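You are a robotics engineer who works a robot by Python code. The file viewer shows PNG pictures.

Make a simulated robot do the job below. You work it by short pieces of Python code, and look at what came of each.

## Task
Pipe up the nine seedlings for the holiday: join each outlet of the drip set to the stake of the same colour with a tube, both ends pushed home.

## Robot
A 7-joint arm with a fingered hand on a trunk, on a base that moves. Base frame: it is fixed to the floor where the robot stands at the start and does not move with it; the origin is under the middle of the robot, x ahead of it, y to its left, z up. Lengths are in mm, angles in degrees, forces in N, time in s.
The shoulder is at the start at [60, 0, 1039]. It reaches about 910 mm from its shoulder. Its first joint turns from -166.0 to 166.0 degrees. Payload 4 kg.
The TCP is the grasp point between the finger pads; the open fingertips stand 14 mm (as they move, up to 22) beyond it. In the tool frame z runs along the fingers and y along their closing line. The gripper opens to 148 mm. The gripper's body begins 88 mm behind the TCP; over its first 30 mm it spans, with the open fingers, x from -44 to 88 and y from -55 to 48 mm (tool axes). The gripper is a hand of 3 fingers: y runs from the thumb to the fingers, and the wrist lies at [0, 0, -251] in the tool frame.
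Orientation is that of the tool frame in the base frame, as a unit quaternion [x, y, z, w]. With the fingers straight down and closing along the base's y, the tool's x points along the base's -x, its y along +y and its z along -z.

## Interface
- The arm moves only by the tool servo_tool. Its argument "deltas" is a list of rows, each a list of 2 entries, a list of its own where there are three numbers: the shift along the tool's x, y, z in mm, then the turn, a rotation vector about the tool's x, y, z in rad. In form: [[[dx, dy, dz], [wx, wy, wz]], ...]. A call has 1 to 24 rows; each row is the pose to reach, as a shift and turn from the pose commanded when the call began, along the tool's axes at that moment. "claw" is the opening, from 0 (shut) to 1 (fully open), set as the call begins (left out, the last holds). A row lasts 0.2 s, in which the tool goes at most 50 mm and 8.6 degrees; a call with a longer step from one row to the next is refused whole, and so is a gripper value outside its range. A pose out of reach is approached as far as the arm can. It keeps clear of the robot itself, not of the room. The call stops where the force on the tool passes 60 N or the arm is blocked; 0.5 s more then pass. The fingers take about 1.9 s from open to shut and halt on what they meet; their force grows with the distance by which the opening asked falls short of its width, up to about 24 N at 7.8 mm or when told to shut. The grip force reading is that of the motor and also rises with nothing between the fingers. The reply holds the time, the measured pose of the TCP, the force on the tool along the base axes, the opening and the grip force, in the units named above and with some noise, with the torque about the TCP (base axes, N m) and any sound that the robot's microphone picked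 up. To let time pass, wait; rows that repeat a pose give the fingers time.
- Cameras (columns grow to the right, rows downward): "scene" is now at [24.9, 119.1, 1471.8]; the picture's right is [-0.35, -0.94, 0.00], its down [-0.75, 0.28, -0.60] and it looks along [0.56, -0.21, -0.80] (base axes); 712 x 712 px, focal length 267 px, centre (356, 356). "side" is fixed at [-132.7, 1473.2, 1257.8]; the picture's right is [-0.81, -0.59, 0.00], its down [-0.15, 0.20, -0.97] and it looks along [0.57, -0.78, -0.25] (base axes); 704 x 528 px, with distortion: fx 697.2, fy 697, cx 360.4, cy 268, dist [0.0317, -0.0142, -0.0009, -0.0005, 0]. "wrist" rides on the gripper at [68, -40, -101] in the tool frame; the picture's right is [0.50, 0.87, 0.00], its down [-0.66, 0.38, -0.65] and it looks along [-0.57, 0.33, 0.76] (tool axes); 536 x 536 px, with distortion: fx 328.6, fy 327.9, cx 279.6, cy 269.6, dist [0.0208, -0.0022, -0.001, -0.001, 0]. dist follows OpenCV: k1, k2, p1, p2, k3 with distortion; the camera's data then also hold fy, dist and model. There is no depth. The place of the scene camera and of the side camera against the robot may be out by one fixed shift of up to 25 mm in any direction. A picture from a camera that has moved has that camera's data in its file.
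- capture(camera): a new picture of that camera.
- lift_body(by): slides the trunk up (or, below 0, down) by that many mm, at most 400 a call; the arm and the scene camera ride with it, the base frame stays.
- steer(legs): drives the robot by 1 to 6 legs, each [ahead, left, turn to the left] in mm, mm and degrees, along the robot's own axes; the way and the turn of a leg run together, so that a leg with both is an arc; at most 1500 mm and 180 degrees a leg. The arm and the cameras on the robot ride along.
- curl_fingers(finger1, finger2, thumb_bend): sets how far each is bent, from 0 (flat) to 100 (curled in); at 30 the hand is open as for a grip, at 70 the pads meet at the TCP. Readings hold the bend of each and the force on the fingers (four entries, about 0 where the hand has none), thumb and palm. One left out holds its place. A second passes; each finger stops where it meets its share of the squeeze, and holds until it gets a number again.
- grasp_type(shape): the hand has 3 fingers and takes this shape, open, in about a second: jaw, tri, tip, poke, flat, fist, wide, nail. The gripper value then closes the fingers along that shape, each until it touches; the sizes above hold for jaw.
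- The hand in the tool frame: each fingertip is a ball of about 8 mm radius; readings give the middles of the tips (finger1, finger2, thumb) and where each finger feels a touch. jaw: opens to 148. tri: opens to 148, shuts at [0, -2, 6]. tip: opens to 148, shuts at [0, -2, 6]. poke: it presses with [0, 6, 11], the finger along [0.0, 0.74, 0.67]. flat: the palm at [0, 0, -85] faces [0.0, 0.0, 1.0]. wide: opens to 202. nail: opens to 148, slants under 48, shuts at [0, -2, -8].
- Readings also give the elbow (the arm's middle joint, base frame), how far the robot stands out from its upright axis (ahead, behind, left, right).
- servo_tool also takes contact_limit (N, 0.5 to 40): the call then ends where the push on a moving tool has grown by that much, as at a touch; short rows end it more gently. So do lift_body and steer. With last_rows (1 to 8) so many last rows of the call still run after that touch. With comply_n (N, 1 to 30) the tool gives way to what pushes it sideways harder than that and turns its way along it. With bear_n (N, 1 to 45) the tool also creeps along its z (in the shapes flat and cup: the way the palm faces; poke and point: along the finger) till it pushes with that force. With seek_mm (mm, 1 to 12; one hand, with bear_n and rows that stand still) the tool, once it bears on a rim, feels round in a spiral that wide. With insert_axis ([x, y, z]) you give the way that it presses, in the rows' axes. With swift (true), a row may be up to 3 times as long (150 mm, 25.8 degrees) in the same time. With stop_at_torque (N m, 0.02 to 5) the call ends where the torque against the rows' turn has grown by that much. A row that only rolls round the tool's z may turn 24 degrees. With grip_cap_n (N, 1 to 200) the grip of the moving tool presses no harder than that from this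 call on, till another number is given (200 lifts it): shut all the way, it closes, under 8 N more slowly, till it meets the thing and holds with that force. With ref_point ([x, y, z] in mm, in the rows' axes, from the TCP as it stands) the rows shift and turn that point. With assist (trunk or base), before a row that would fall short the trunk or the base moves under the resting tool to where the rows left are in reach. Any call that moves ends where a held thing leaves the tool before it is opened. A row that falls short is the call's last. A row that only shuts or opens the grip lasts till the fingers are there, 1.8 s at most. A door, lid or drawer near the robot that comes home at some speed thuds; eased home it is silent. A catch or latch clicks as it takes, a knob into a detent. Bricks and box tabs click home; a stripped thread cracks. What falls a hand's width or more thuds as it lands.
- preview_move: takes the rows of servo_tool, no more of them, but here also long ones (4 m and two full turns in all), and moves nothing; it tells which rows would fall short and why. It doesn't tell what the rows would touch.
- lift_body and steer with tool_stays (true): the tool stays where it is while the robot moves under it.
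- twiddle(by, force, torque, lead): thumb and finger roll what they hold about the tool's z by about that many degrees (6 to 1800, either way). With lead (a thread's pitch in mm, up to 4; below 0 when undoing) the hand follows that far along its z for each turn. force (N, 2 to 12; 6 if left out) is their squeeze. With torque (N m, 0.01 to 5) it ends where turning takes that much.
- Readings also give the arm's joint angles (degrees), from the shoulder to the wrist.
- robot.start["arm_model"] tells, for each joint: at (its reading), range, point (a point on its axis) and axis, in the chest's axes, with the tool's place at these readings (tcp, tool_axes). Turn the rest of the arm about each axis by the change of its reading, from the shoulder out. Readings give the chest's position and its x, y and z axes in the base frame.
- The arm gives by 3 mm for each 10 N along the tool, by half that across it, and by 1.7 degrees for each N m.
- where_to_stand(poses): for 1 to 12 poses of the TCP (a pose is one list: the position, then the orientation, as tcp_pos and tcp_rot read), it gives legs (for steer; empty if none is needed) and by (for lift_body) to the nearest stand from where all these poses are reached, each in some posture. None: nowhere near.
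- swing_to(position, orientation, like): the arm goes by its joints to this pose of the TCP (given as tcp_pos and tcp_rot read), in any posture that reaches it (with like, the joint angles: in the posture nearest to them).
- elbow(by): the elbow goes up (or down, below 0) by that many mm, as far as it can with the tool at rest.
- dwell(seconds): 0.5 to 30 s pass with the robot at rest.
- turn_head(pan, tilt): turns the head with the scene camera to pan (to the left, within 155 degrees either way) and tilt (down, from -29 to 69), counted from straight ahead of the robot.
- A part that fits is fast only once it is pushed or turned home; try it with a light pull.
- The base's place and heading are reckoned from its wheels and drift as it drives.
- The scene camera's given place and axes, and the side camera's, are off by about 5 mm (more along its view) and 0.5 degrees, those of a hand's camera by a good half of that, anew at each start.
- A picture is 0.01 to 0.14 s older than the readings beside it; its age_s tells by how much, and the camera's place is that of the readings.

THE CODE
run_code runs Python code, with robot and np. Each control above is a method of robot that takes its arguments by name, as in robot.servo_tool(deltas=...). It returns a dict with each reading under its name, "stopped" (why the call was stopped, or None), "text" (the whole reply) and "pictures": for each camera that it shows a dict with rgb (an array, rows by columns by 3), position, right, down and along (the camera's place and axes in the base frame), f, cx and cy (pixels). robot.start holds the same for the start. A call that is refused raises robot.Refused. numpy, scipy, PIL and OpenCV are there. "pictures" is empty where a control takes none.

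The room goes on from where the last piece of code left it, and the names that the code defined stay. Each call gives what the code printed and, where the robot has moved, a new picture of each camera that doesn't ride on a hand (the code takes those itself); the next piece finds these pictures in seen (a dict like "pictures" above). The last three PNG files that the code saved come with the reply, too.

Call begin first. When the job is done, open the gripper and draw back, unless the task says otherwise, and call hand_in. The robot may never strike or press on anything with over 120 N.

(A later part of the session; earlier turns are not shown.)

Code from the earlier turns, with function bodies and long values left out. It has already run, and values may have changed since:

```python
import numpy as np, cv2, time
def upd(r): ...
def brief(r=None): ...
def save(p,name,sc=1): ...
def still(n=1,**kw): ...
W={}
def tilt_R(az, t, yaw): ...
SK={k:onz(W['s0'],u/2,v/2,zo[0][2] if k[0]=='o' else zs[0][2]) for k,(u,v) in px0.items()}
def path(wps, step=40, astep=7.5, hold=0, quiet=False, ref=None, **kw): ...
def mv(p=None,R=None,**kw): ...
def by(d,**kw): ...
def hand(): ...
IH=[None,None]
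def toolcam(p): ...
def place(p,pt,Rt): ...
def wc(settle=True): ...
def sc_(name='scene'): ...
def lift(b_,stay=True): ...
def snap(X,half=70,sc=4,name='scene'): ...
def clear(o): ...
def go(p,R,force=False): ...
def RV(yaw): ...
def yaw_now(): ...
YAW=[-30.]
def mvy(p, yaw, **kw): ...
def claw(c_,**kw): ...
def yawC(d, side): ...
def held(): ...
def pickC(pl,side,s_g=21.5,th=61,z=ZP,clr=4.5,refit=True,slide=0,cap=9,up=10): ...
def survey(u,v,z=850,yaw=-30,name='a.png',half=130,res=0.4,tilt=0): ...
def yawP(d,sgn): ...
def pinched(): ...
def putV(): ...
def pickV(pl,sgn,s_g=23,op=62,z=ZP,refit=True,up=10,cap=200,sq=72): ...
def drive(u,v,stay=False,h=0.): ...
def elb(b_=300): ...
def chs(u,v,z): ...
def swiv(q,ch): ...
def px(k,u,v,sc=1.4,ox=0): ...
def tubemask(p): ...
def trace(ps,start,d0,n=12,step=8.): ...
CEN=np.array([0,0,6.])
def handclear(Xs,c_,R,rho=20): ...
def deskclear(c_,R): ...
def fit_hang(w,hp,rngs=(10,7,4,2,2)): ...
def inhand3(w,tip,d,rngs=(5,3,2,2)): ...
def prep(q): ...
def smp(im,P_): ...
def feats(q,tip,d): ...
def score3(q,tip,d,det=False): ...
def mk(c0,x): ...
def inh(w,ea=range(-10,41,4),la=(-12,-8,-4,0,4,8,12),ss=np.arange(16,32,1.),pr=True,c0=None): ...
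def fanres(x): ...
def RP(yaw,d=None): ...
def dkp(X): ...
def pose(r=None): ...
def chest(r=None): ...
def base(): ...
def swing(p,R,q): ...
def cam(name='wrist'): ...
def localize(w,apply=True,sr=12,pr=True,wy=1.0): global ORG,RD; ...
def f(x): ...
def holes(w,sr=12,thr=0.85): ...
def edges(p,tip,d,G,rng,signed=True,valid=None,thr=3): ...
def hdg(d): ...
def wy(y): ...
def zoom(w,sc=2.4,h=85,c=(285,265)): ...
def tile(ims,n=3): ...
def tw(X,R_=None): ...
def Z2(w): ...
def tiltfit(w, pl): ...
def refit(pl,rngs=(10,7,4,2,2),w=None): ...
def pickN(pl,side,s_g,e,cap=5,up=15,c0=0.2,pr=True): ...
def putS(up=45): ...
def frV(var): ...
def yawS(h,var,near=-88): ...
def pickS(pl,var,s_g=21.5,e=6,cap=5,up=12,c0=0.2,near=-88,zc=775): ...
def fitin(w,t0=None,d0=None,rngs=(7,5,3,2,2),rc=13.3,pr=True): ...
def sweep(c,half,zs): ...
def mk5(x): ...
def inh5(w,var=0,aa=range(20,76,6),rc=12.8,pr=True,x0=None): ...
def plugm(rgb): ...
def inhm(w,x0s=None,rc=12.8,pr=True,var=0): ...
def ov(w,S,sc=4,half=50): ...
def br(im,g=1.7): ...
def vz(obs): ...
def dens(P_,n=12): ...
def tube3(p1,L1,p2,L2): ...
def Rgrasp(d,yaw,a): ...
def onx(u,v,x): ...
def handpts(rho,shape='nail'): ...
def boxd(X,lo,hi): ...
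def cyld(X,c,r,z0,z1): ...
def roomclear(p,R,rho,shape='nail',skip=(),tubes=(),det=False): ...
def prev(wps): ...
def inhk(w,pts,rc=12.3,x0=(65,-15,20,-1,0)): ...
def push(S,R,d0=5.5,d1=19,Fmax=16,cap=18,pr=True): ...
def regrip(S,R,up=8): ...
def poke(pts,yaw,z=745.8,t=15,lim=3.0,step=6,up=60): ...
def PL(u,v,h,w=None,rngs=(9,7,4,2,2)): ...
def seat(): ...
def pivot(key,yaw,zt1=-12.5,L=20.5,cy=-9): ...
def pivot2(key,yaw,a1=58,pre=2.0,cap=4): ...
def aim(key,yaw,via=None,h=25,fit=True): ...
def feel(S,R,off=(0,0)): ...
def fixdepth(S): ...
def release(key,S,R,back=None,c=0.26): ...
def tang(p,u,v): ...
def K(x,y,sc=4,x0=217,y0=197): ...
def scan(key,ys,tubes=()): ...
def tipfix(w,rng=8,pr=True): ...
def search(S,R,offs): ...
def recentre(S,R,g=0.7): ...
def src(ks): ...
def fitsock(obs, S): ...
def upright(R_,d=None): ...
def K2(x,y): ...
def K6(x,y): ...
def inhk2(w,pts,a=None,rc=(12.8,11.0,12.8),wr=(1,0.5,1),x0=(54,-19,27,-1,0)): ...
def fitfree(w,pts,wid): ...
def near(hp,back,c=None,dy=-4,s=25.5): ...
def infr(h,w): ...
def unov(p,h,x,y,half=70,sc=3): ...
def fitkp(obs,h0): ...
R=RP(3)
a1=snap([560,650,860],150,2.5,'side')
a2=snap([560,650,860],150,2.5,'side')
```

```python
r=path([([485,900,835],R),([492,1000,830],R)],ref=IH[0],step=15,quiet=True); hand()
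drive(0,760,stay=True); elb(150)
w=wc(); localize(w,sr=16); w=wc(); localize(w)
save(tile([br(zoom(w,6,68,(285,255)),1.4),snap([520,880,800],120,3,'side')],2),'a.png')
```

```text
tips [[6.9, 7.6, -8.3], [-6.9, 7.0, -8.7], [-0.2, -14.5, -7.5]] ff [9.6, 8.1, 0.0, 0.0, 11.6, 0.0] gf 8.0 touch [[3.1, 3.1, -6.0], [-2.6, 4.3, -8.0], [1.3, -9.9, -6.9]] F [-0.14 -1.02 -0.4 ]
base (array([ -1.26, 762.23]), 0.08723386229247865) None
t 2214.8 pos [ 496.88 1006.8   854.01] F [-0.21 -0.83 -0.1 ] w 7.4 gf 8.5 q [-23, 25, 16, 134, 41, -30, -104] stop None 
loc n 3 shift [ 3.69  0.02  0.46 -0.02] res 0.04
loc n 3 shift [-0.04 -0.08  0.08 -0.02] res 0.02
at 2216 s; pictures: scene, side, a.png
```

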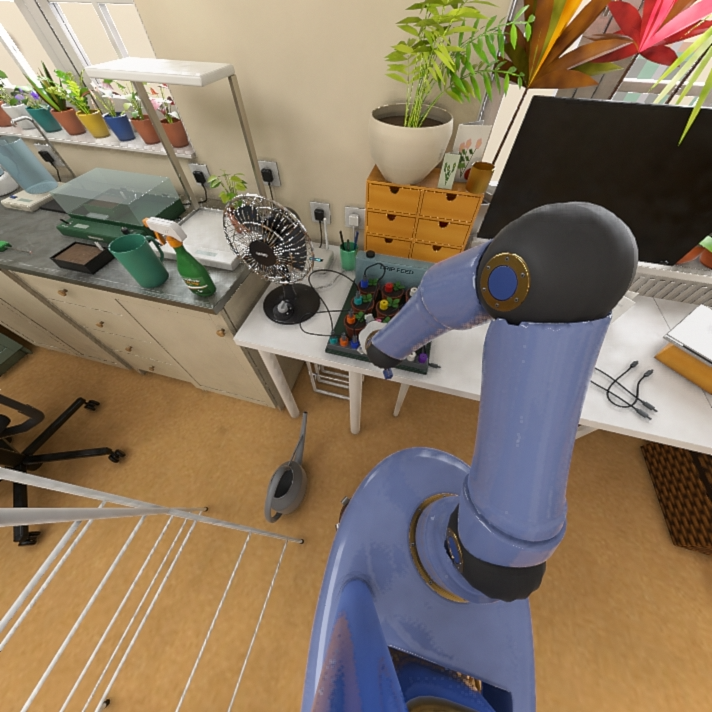

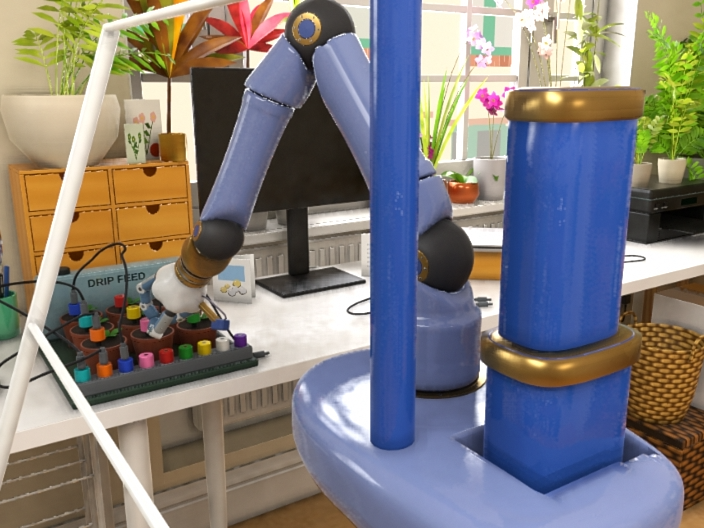

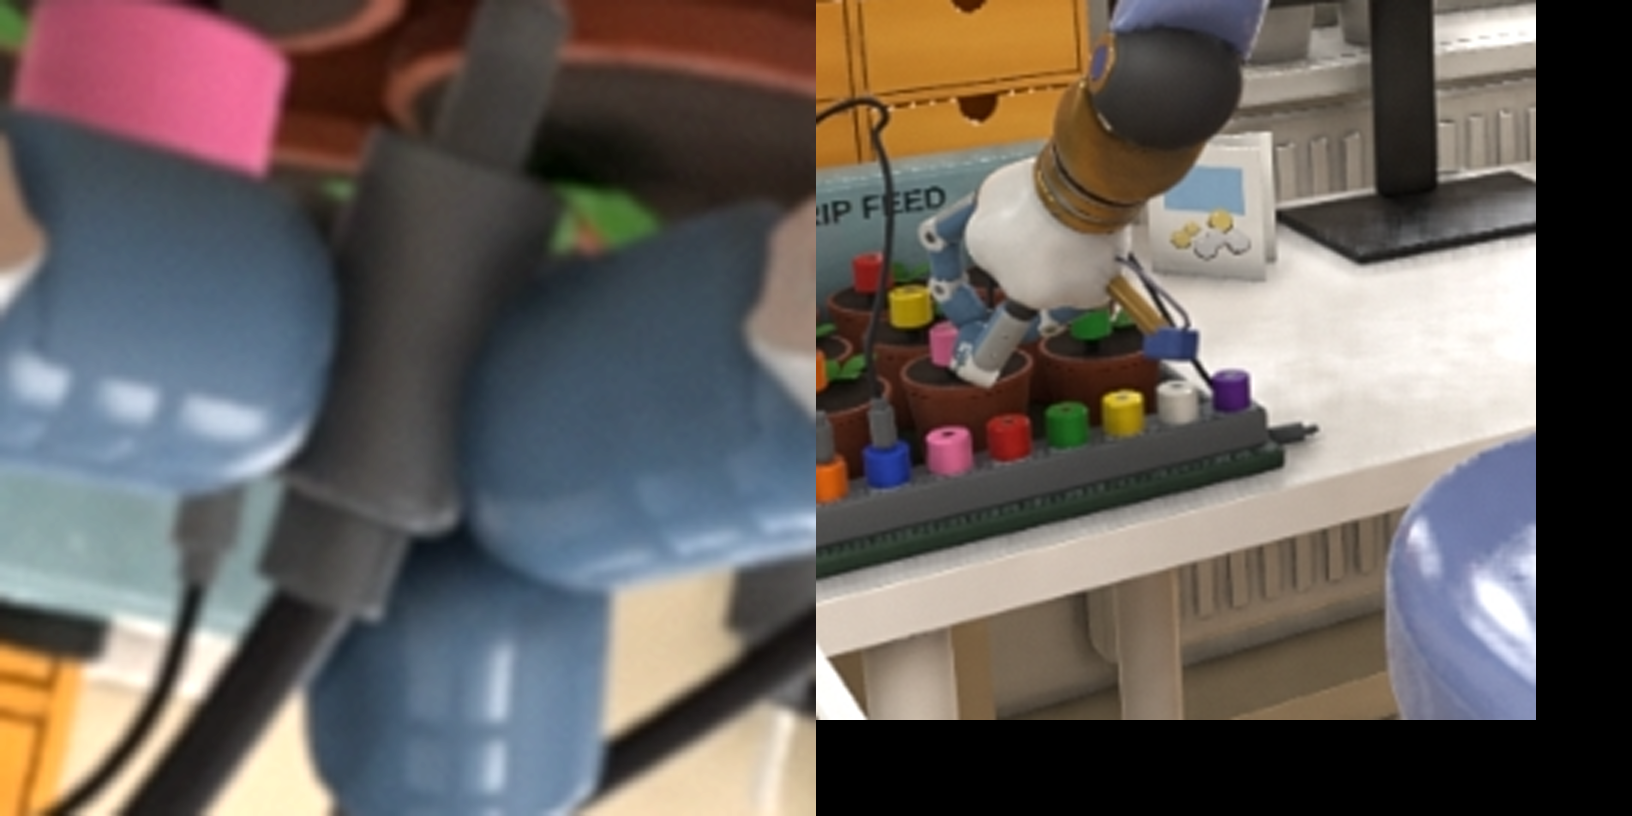

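```python
im=inhm(w,[(38,-8,29,-3,0)]); save(br(tile([im,zoom(w,4,75,(285,245))],2),1.4),'a.png'); scan('o_pink',range(-20,31,5))
```

```text
inhand tip [ 3.62  4.72 22.38] d [0.22 0.22 0.95] x [72.27 44.94 31.21  0.78  3.78] err 112.3 r [13.5  9.9 12.7] s [27.9 31.4 33.4] []
[(-20, 7.1, 'plugo_blue', 3, 7.4), (-15, 9.5, 'plugo_blue', 2, 8.1), (-10, 11.5, 'plugo_blue', 2, 7.5), (-5, 12.5, 'plugo_blue', 15, 7.1), (0, 10.6, 'plugo_blue', 18, 6.9), (5, 7.8, 'plugo_blue', 18, 6.9), (10, 5.0, 'plugo_blue', 18, 7.2), (15, 2.2, 'plugo_blue', 18, 6.0), (20, -0.7, 'plugo_blue', 18, 3.6), (25, -3.7, 'plugo_blue', 18, 1.0), (30, -6.6, 'plugo_blue', 18, -1.7)]
at 2216 s; pictures: a.png
```

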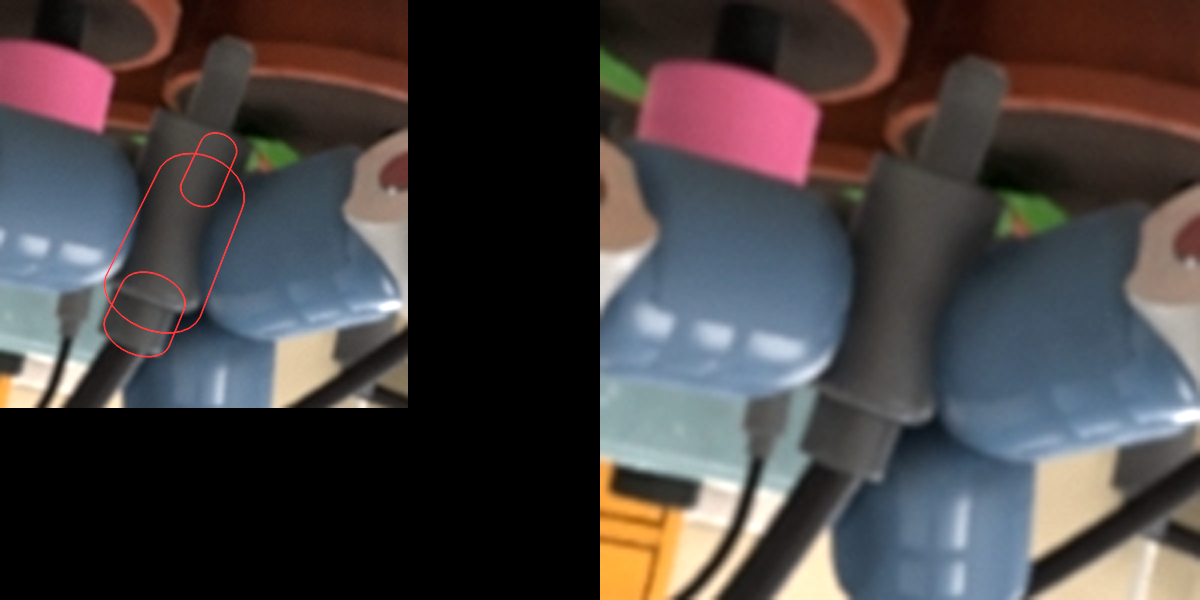

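```python
def K4(x,y): return ((x+0.5)/4-0.5+210,(y+0.5)/4-0.5+170)
im=inhk2(w,[(0.7,K4(378,72)),(10.8,K4(338,174)),(32.3,K4(273,398)),(38.6,K4(244,461))],a=35,rc=(12,11,12),x0=(35,-8,29,-3,0)); scan('o_pink',range(-20,31,5))
save(br(im,1.4),'a.png')
```

```text
inhand tip [23.33 -6.43 10.25] d [ 0.81 -0.11  0.58] x [35.28 -7.84 30.41 -3.19  1.46] res [-0.4 -0.4  0.9  0.6 -1.1 -0.2  0.9  0.   0.6 -0.7 -0.7  0.1] s [25.6 36.9 28.4] r [12.6  9.6 11.3] dist 124.5
[(-20, -2.7, 'o_blue', 4, -5.7), (-15, -0.4, 'o_blue', 4, -3.2), (-10, 2.0, 'o_blue', 4, -0.8), (-5, 4.4, 'o_blue', 4, 1.3), (0, 6.6, 'o_blue', 3, 3.3), (5, 5.6, 'plugo_blue', 17, 5.4), (10, 4.6, 'plugo_blue', 17, 4.2), (15, 3.8, 'plugo_blue', 17, 2.7), (20, 3.2, 'plugo_blue', 17, 1.5), (25, 2.9, 'plugo_blue', 17, 0.5), (30, 2.8, 'plugo_blue', 17, -0.1)]
at 2216 s; pictures: a.png
```

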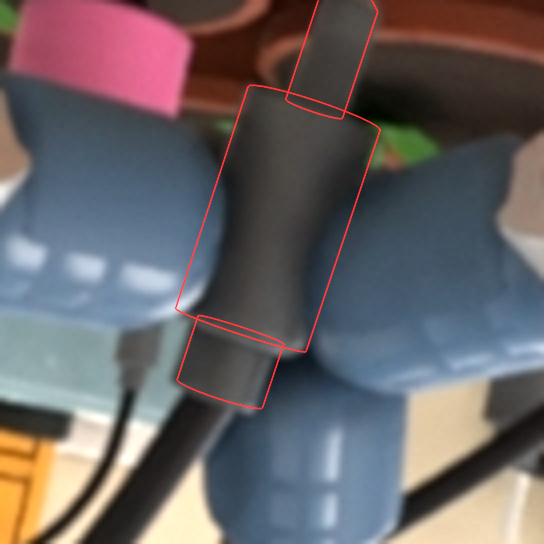

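```python
S,R,i1=aim('o_pink',4,h=20); brief(); e,i2=feel(S,R); save(tile([i1,i2],2),'a.png')
```

```text
clear (5.8, 'plugo_blue', 17)
loc n 2 shift [ 0.26  0.18 -0.1   0.08] res 0.11
loc n 3 shift [-1.4  -0.5   0.22  0.12] res 0.12
  tips [[6.9, 7.6, -8.3], [-6.9, 7.0, -8.7], [0.8, -15.4, -6.1]] ff [9.1, 8.5, 0.0, 0.1, 11.2, 0.0] gf 8.5 touch [[2.9, 2.7, -7.1], [-3.2, 4.1, -8.2], [1.7, -9.9, -5.8]] F [ 0.26 -0.11 -1.4 ]
t 2219.7 pos [ 503.86 1033.81  822.65] F [ 0.26 -0.11 -1.4 ] w 7.2 gf 8.5 q [-30, 36, 15, 131, 41, -48, -101] stop None 
t 2222.4 pos [ 502.66 1031.94  816.65] F [ 0.5  -0.45 -1.8 ] w 7.0 gf 10.6 q [-30, 37, 15, 131, 40, -49, -100] stop stopped in row 11: the force on the tool changed by as much as was asked; the commanded pose now lies on the row's line, as far along as the tool got 
tip [-1.15 -0.54 -3.06] F [ 0.5  -0.45 -1.8 ]
at 2224 s; pictures: scene, side, a.png
```

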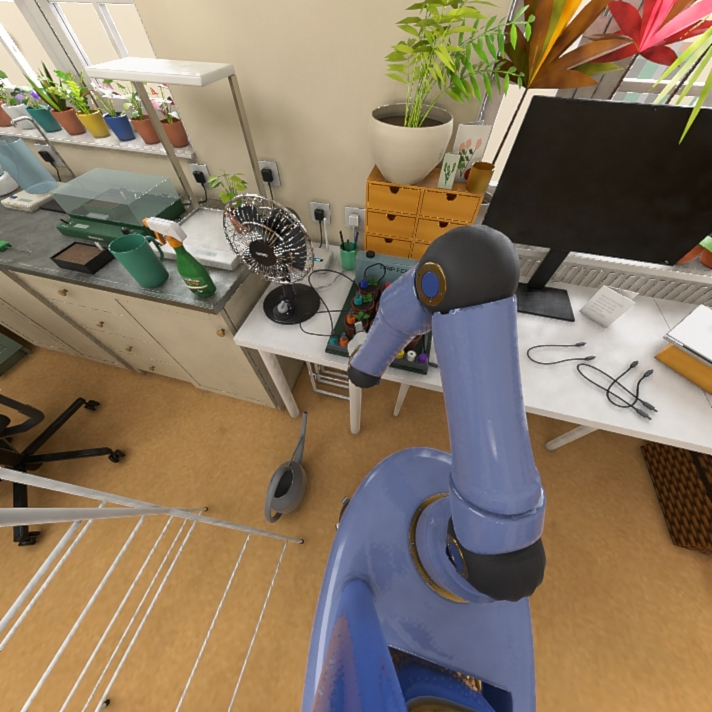

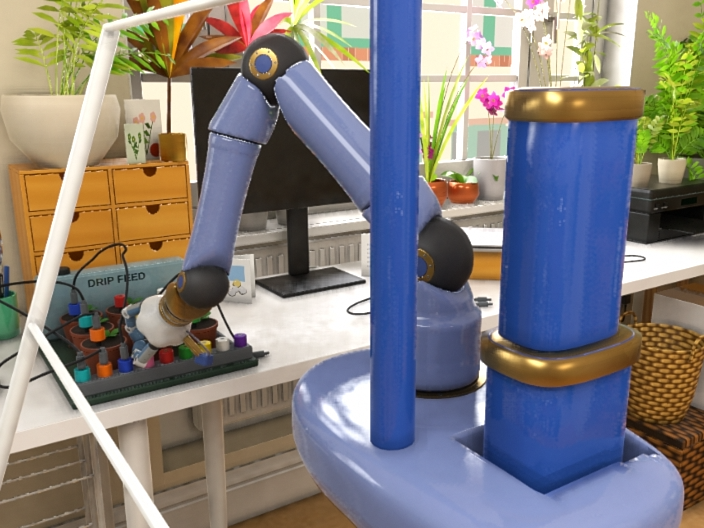

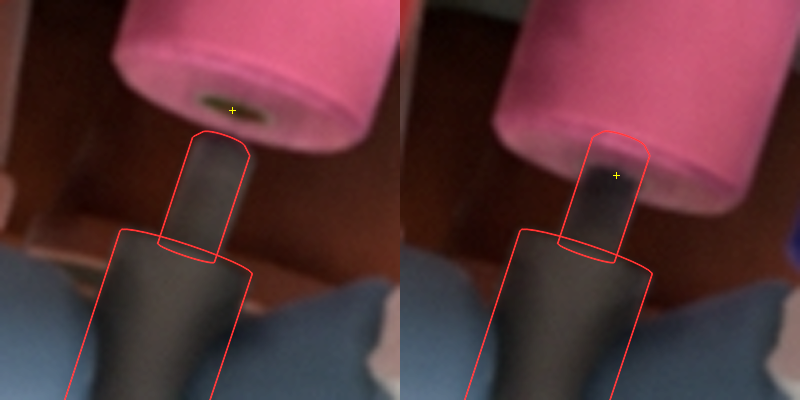

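```python
recentre(S,R); ok=push(S,R,d0=5.5,d1=19,Fmax=12.5,cap=18); w=wc(); save(br(zoom(w,4,75,(285,245)),1.4),'a.png')
```

```text
['heard: snap']
snap [(5.5, -5.9, 3.1), (7.0, -5.3, 5.4), (8.5, -6.7, 6.7), (10.0, -7.1, 7.2), (11.5, -8.3, 10.0), (13.0, -10.2, 8.4), (14.5, -11.9, 8.6), (16.0, -12.3, 11.9)] F [-0.34  1.69 11.9 ]
  tips [[4.9, 6.7, -9.9], [-6.9, 7.5, -9.8], [-0.2, -15.1, -7.6]] ff [24.1, 22.7, 0.0, 0.0, 20.1, 0.0] gf 18.4 touch [[2.0, 4.3, -5.7], [-2.0, 5.2, -8.0], [-0.5, -9.9, -7.3]] F [-0.34  1.69 11.9 ]
at 2236 s; pictures: scene, side, a.png
```

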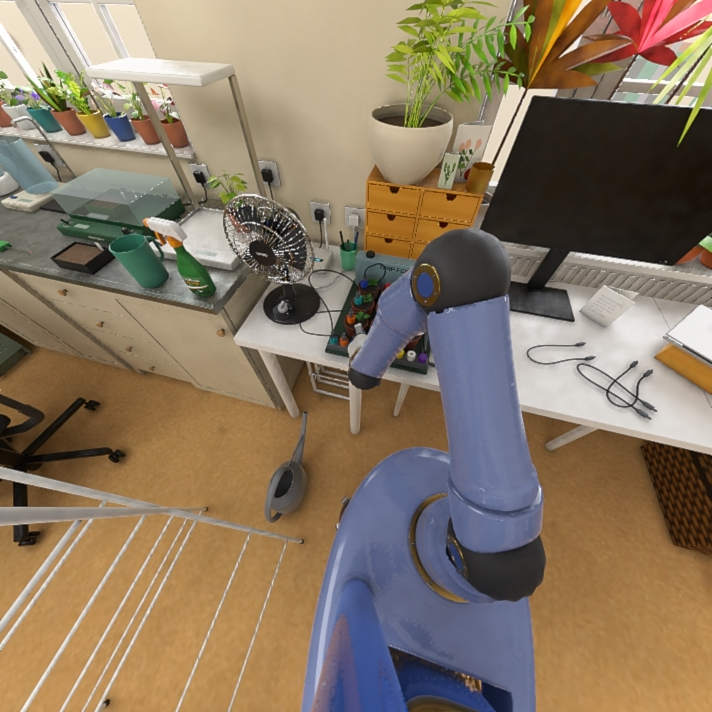

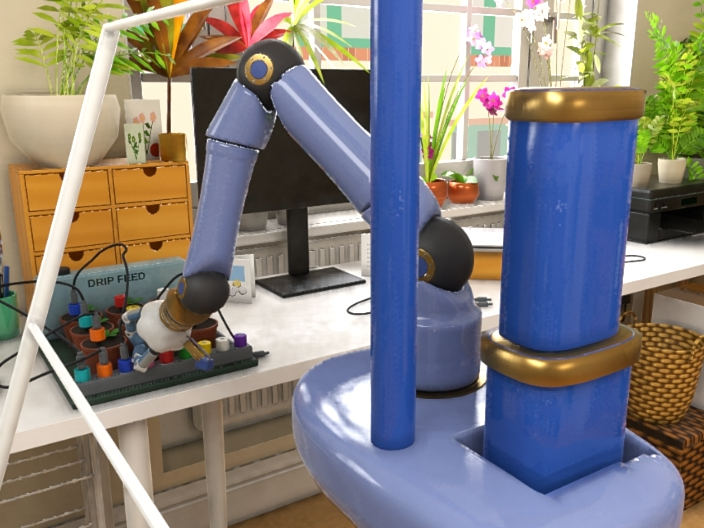

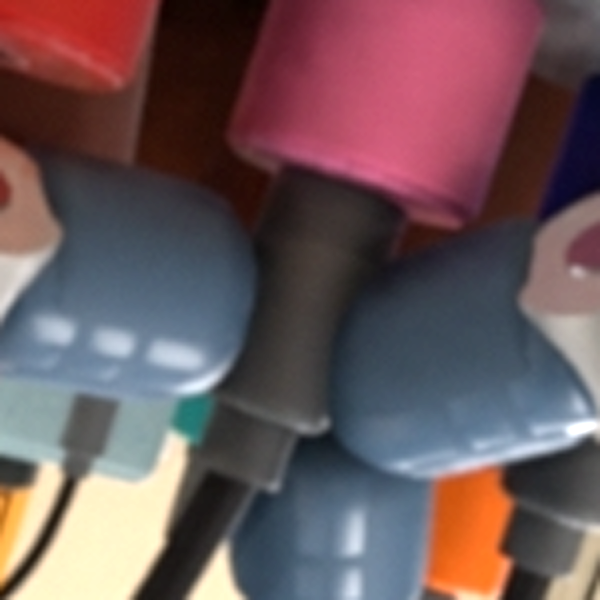

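```python
release('o_pink',S,R,back=178,c=0.22)
mv([430,900,950],RV(-10),quiet=True); YAW[0]=-10
survey(520,800,z=880,yaw=-30,half=130,res=0.35); localize(W['a']); save(W['a'],'b.png',1.4)
```

```text
F [-0.11 -0.26  0.6 ]
loc n 5 shift [-0.72 -0.51 -0.25 -0.16] res 0.31
at 2249 s; pictures: scene, side, a.png, b.png
```

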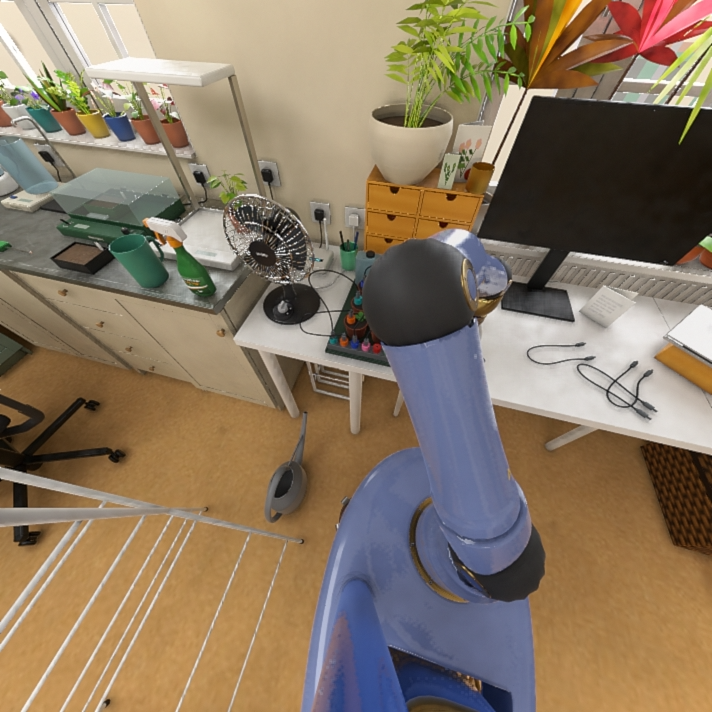

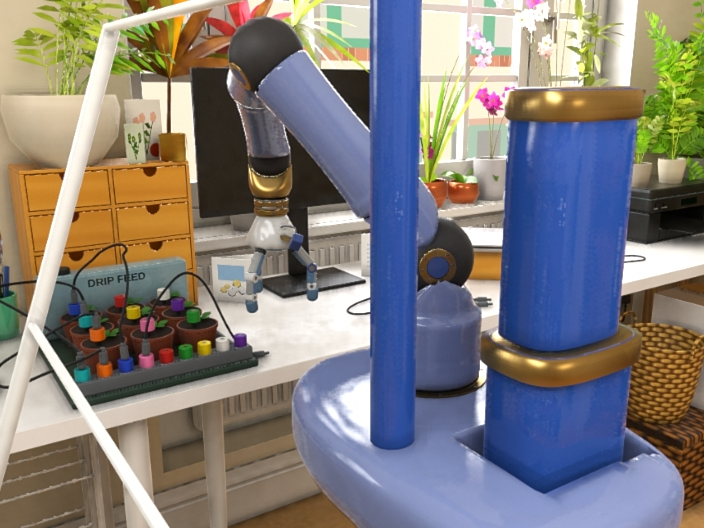

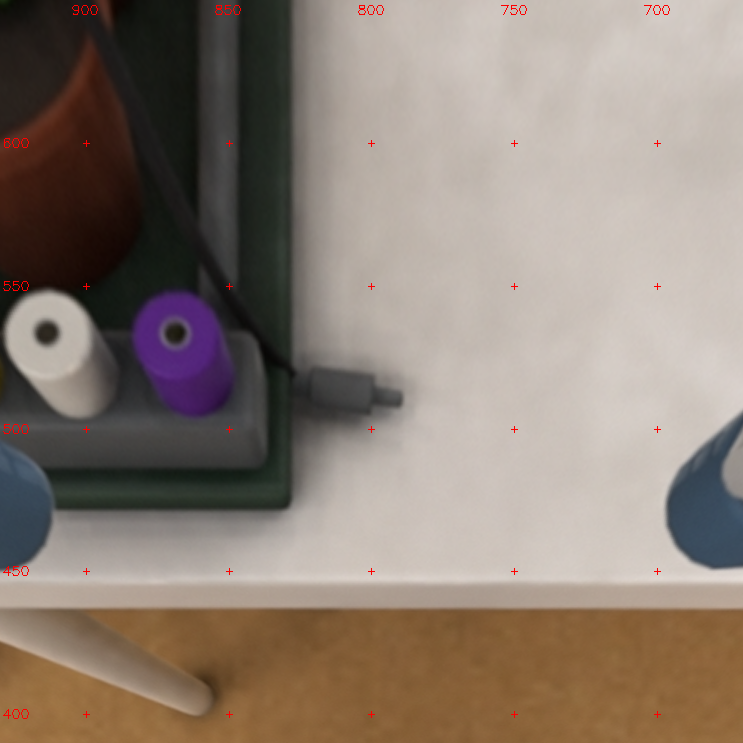

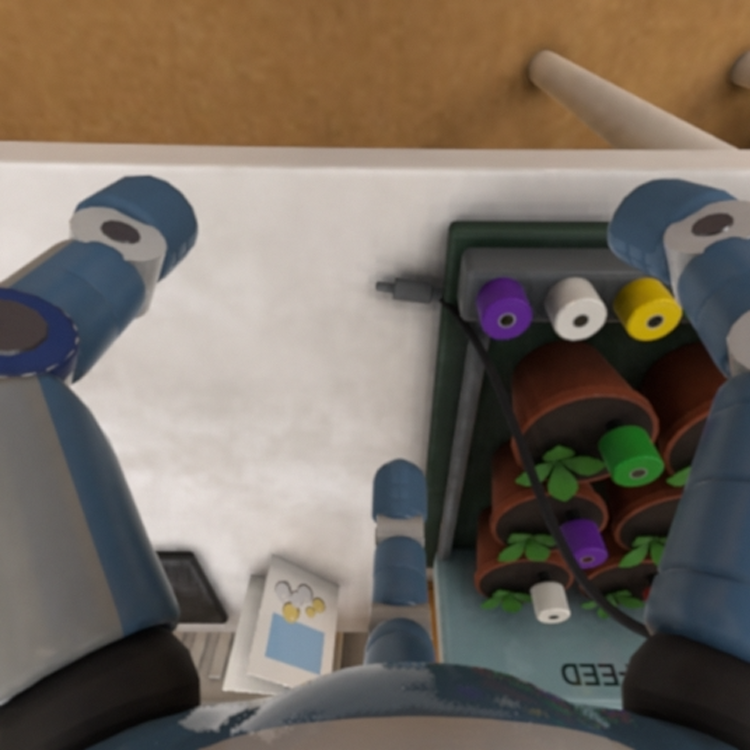

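```python
mvy([520,850,930],-20,quiet=True); elb(150); w1=wc(); localize(w1); w1=wc()
mvy([570,830,930],55,quiet=True); w2=wc()
save(w1,'a.png',1.5); save(w2,'b.png',1.5); brief()
```

```text
t 2251.1 pos [521.58 849.26 930.2 ] F [ 0.43 -0.26 -0.2 ] w 117.2 gf 0.2 q [-23, 25, -16, 95, 7, 60, -65] stop None 
loc n 6 shift [ 0.16  0.27 -0.45 -0.21] res 0.62
t 2255.0 pos [568.32 829.37 931.55] F [0.   1.08 0.4 ] w 117.2 gf 0.1 q [-7, 31, 1, 84, 0, 65, -136] stop None
at 2255 s; pictures: scene, side, a.png, b.png
```

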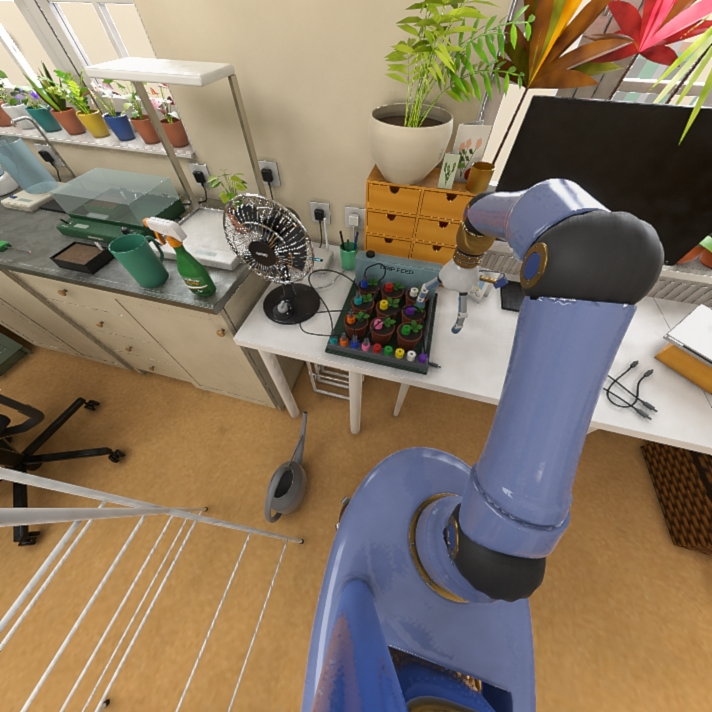

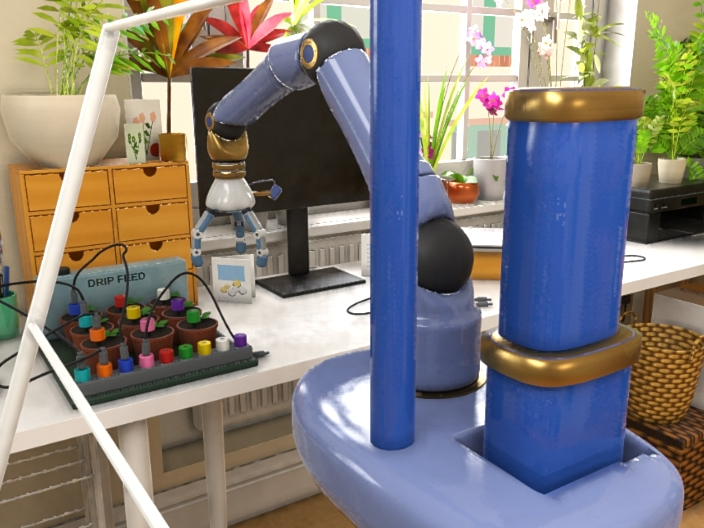

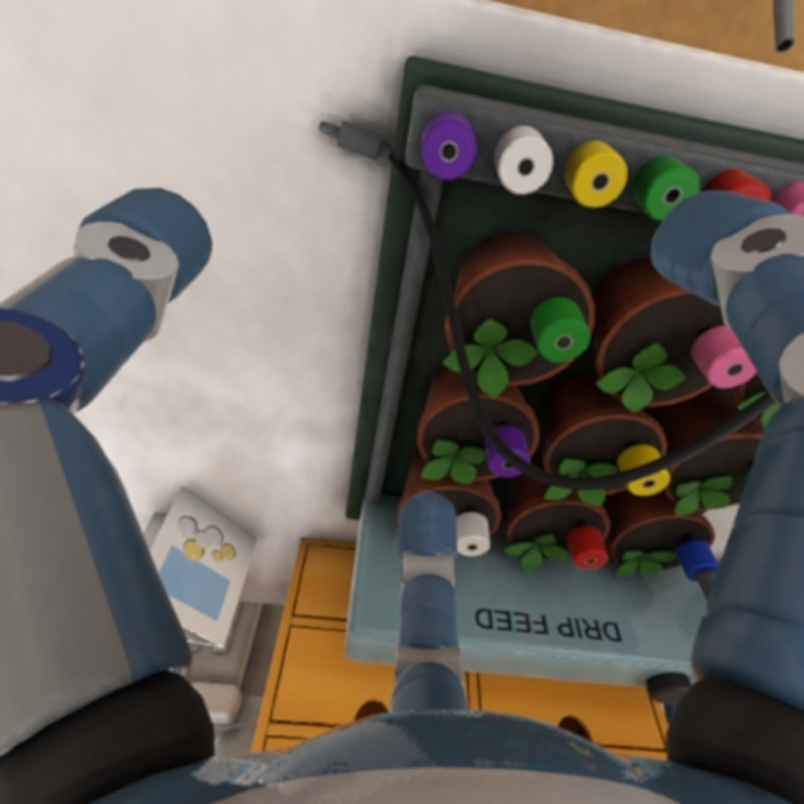

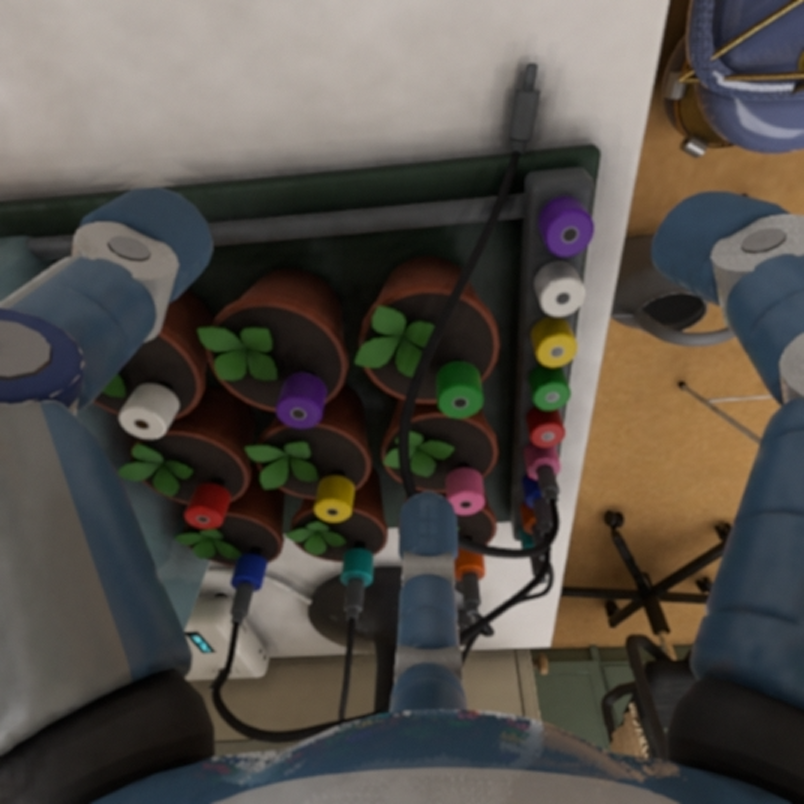

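```python
L1=[(x/1.5,y/1.5) for x,y in [(392,160),(412,187),(432,235),(447,295),(460,350),(475,405),(495,443),(530,472),(580,483),(640,472),(700,446),(750,415)]]
L2=[(x/1.5,y/1.5) for x,y in [(516,152),(507,185),(490,225),(465,275),(440,325),(420,370),(407,410),(404,450),(408,490),(425,520),(465,545),(500,553),(530,550),(550,535),(553,510)]]
T=tube3(w1,L1,w2,L2); print(T)
```

```text
[[521.03 829.03 745.77   0.4 ]
 [528.05 841.33 760.09   0.2 ]
 [541.24 854.49 785.26   0.2 ]
 [556.23 864.58 816.85   0.  ]
 [568.61 872.86 844.01   0.8 ]
 [578.41 880.49 869.74   0.6 ]
 [582.94 888.63 886.21   0.6 ]
 [583.79 902.09 899.37   0.2 ]
 [579.45 919.88 905.83   0.  ]
 [556.07 928.48 918.78   0.  ]
 [561.53 964.75 894.02   0.8 ]
 [547.78 980.33 887.95   0.  ]]
at 2255 s; pictures: none, as the robot has not moved
```

```python
mvy([570,880,970],-90,quiet=True); upd(robot.grasp_type(shape='jaw')); claw(0.22,grip_cap_n=10); claw(0.22)
P0=np.array([582,903,884.])
mv(P0+[0,0,45],RV(-90),ref=CEN,quiet=True); z0=zoom(wc(),1.6,130,(285,255))
r=mv(P0,RV(-90),ref=CEN,step=5,contact_limit=2.5,quiet=True); z1=zoom(wc(),1.6,130,(285,255))
still(7,claw=0,grip_cap_n=10); hand(); by([-8,0,22],step=6,quiet=True); z2=zoom(wc(),1.6,130,(285,255))
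save(br(tile([z0,z1,z2],3),1.3),'a.png')
```

```text
tips [[4.2, 5.0, 7.1], [-7.8, 8.2, 6.3], [0.5, -4.4, 8.4]] ff [0.0, 0.0, 0.0, 0.1, 0.1, 0.1] gf 10.0 touch None F [-0.09 -0.04 -0.5 ]
at 2274 s; pictures: scene, side, a.png
```

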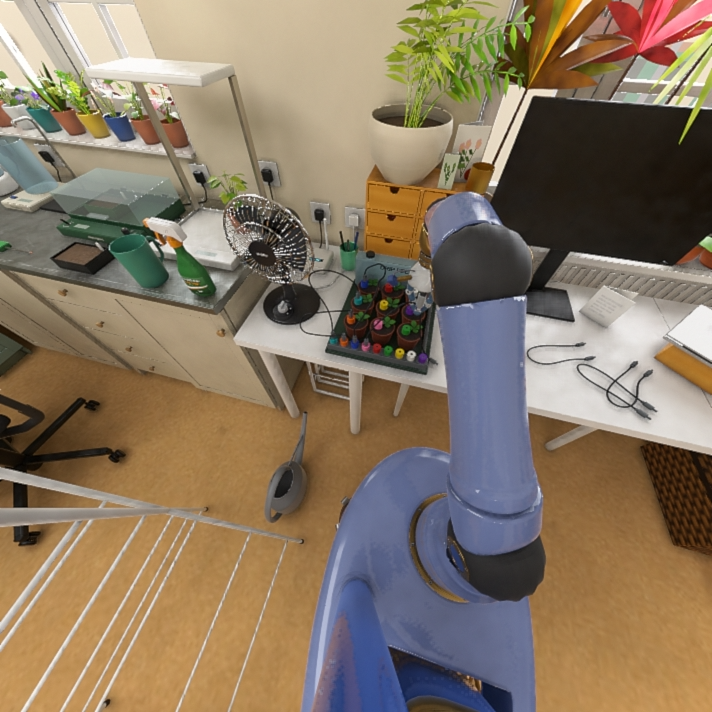

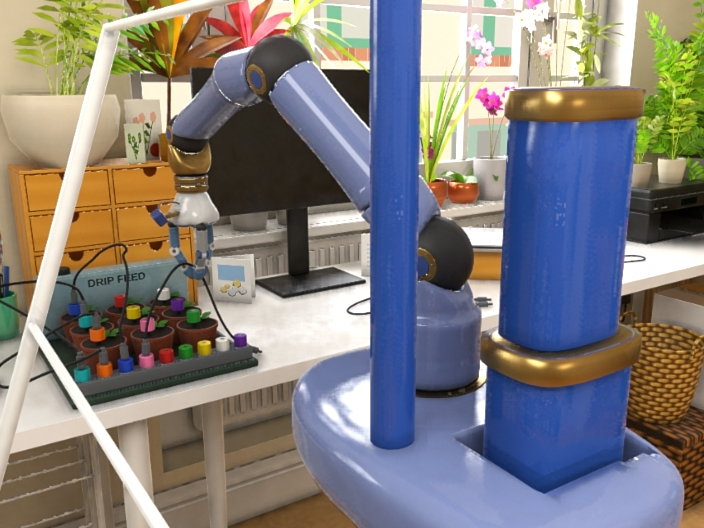

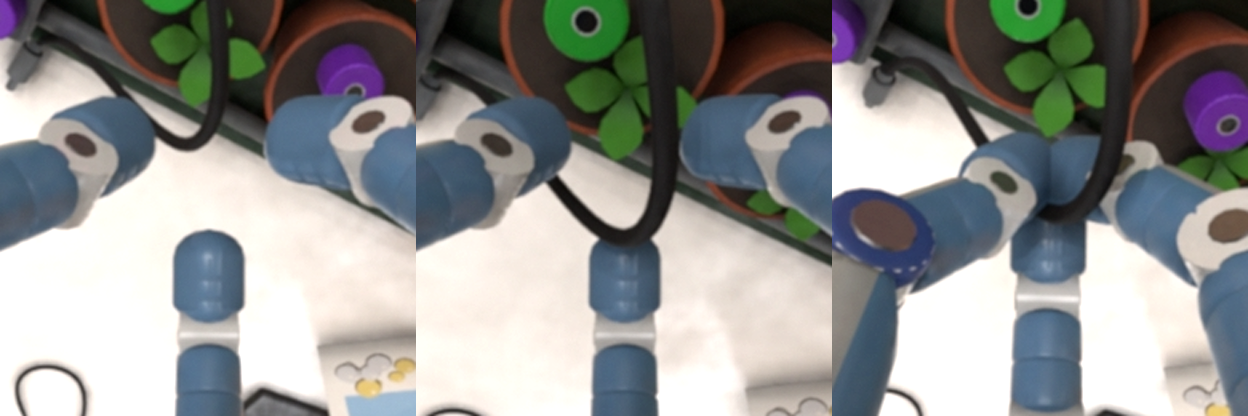

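```python
ims=[]
for p_,y_ in (([520,905,935],-100),([450,915,925],-125),([395,930,880],-150)):
    r=mv(p_,RV(y_),ref=CEN,step=5,astep=4,contact_limit=3,quiet=True); YAW[0]=y_; ims.append(snap([470,900,800],120,2.2,'side'))
    if r['stopped']: break
save(tile(ims,3),'a.png'); save(wc(),'b.png')
```

```text
at 2285 s; pictures: scene, side, a.png, b.png
```

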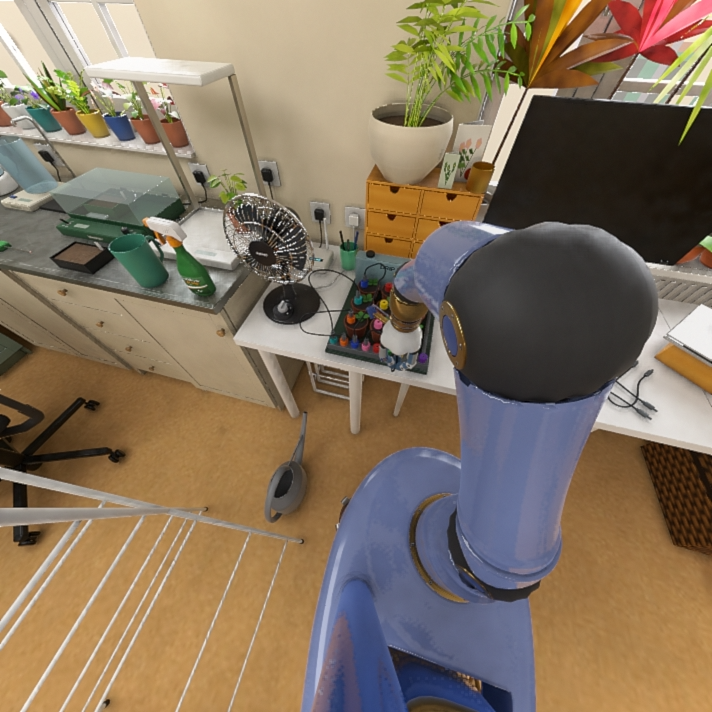

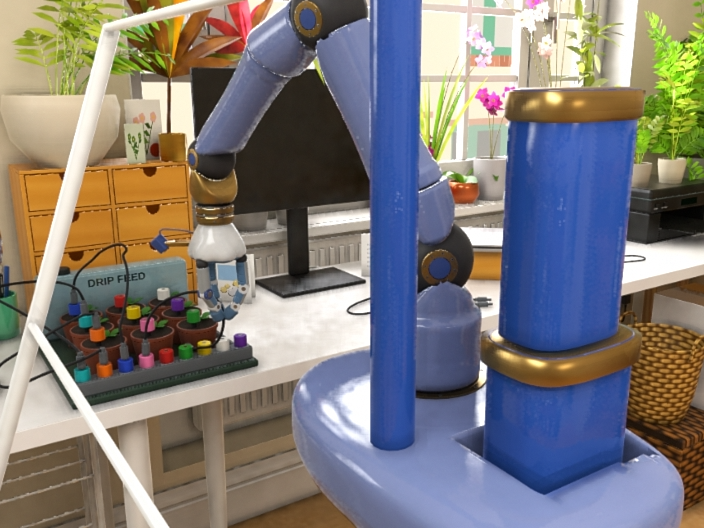

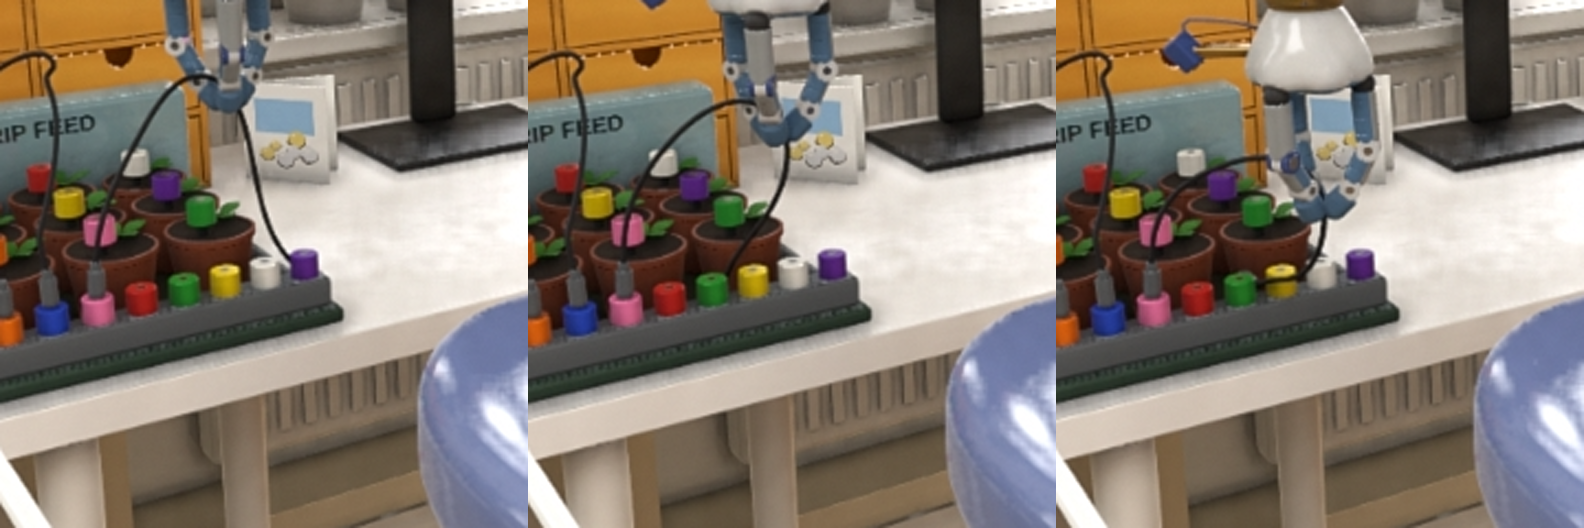

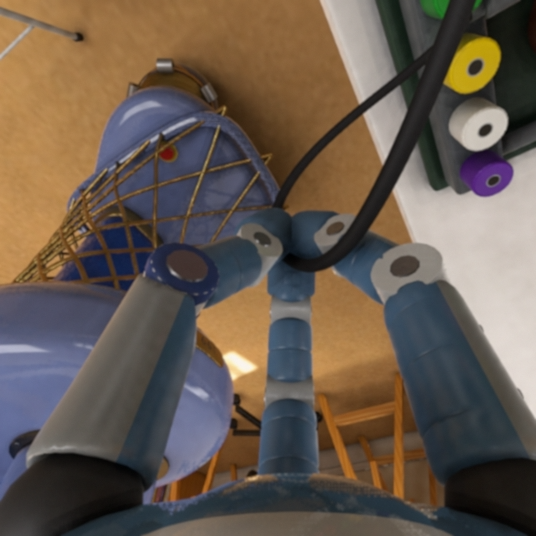

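```python
ims=[]
for p_,y_ in (([460,950,930],-125),([490,965,975],-110),([490,985,1005],-110)):
    r=mv(p_,RV(y_),ref=CEN,step=5,astep=4,contact_limit=2.5,quiet=True); YAW[0]=y_; ims.append(snap([470,930,860],120,2.2,'side'))
    if r['stopped']: break
save(tile(ims,3),'a.png'); save(wc(),'b.png',1.3)
```

```text
t 2294.2 pos [ 490.6   981.08 1004.55] F [-0.07  1.26 -1.1 ] w 0.1 gf 10.5 q [-49, 26, -31, 84, 13, 74, 38] stop stopped in row 8: the force on the tool changed by as much as was asked; the commanded pose now lies on the row's line, as far along as the tool got
at 2296 s; pictures: scene, side, a.png, b.png
```

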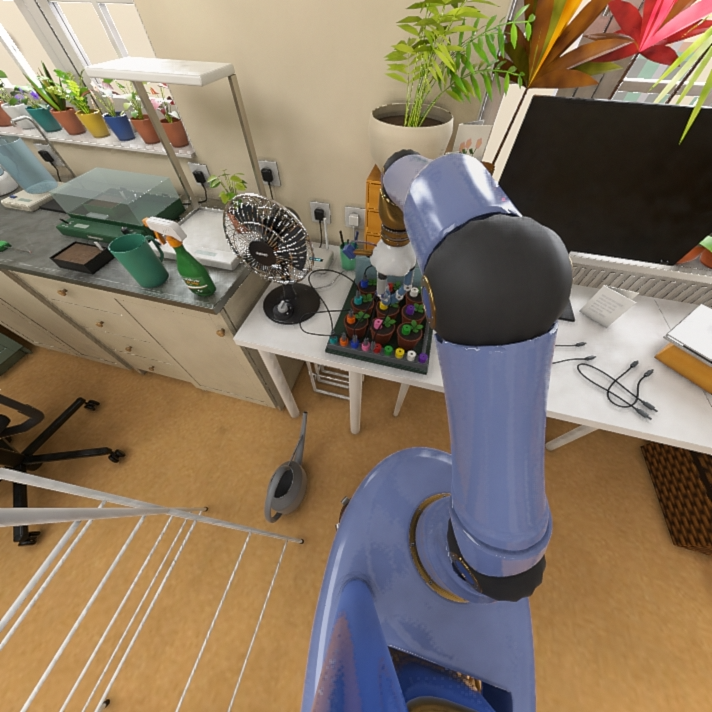

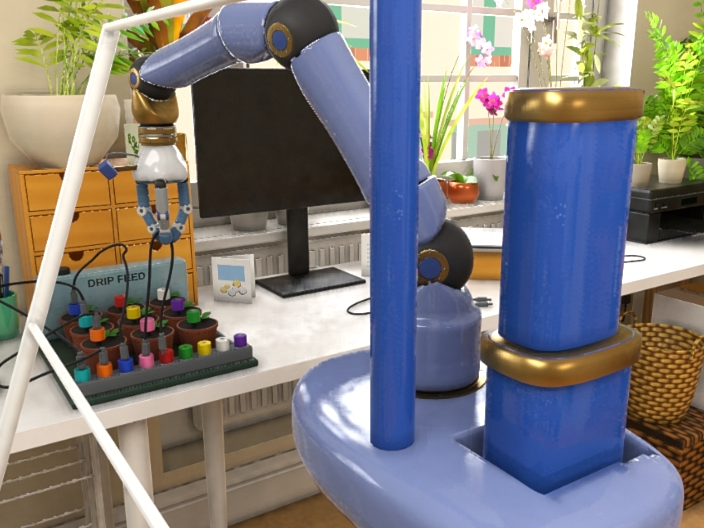

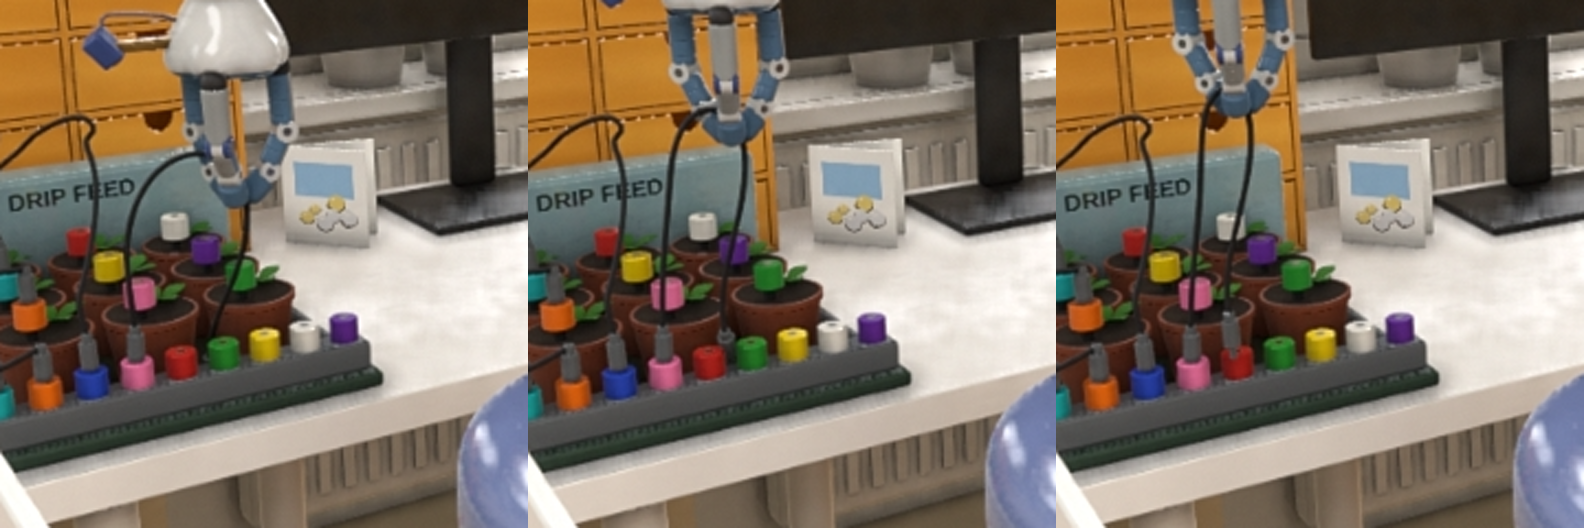

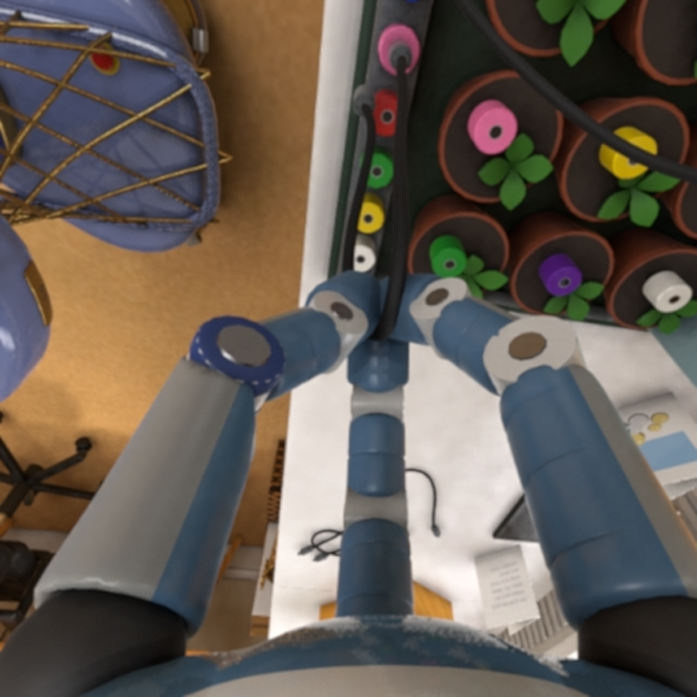

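```python
ims=[]
for p_,y_ in (([440,985,978],-115),([375,975,915],-125),([360,965,840],-130),([375,960,780],-130)):
    r=mv(p_,RV(y_),ref=CEN,step=5,astep=4,contact_limit=3,quiet=True); YAW[0]=y_; ims.append(snap([430,950,780],140,1.4,'side'))
    if r['stopped']: break
save(tile(ims,4),'a.png'); save(wc(),'b.png',1.0)
```

```text
at 2312 s; pictures: scene, side, a.png, b.png
```

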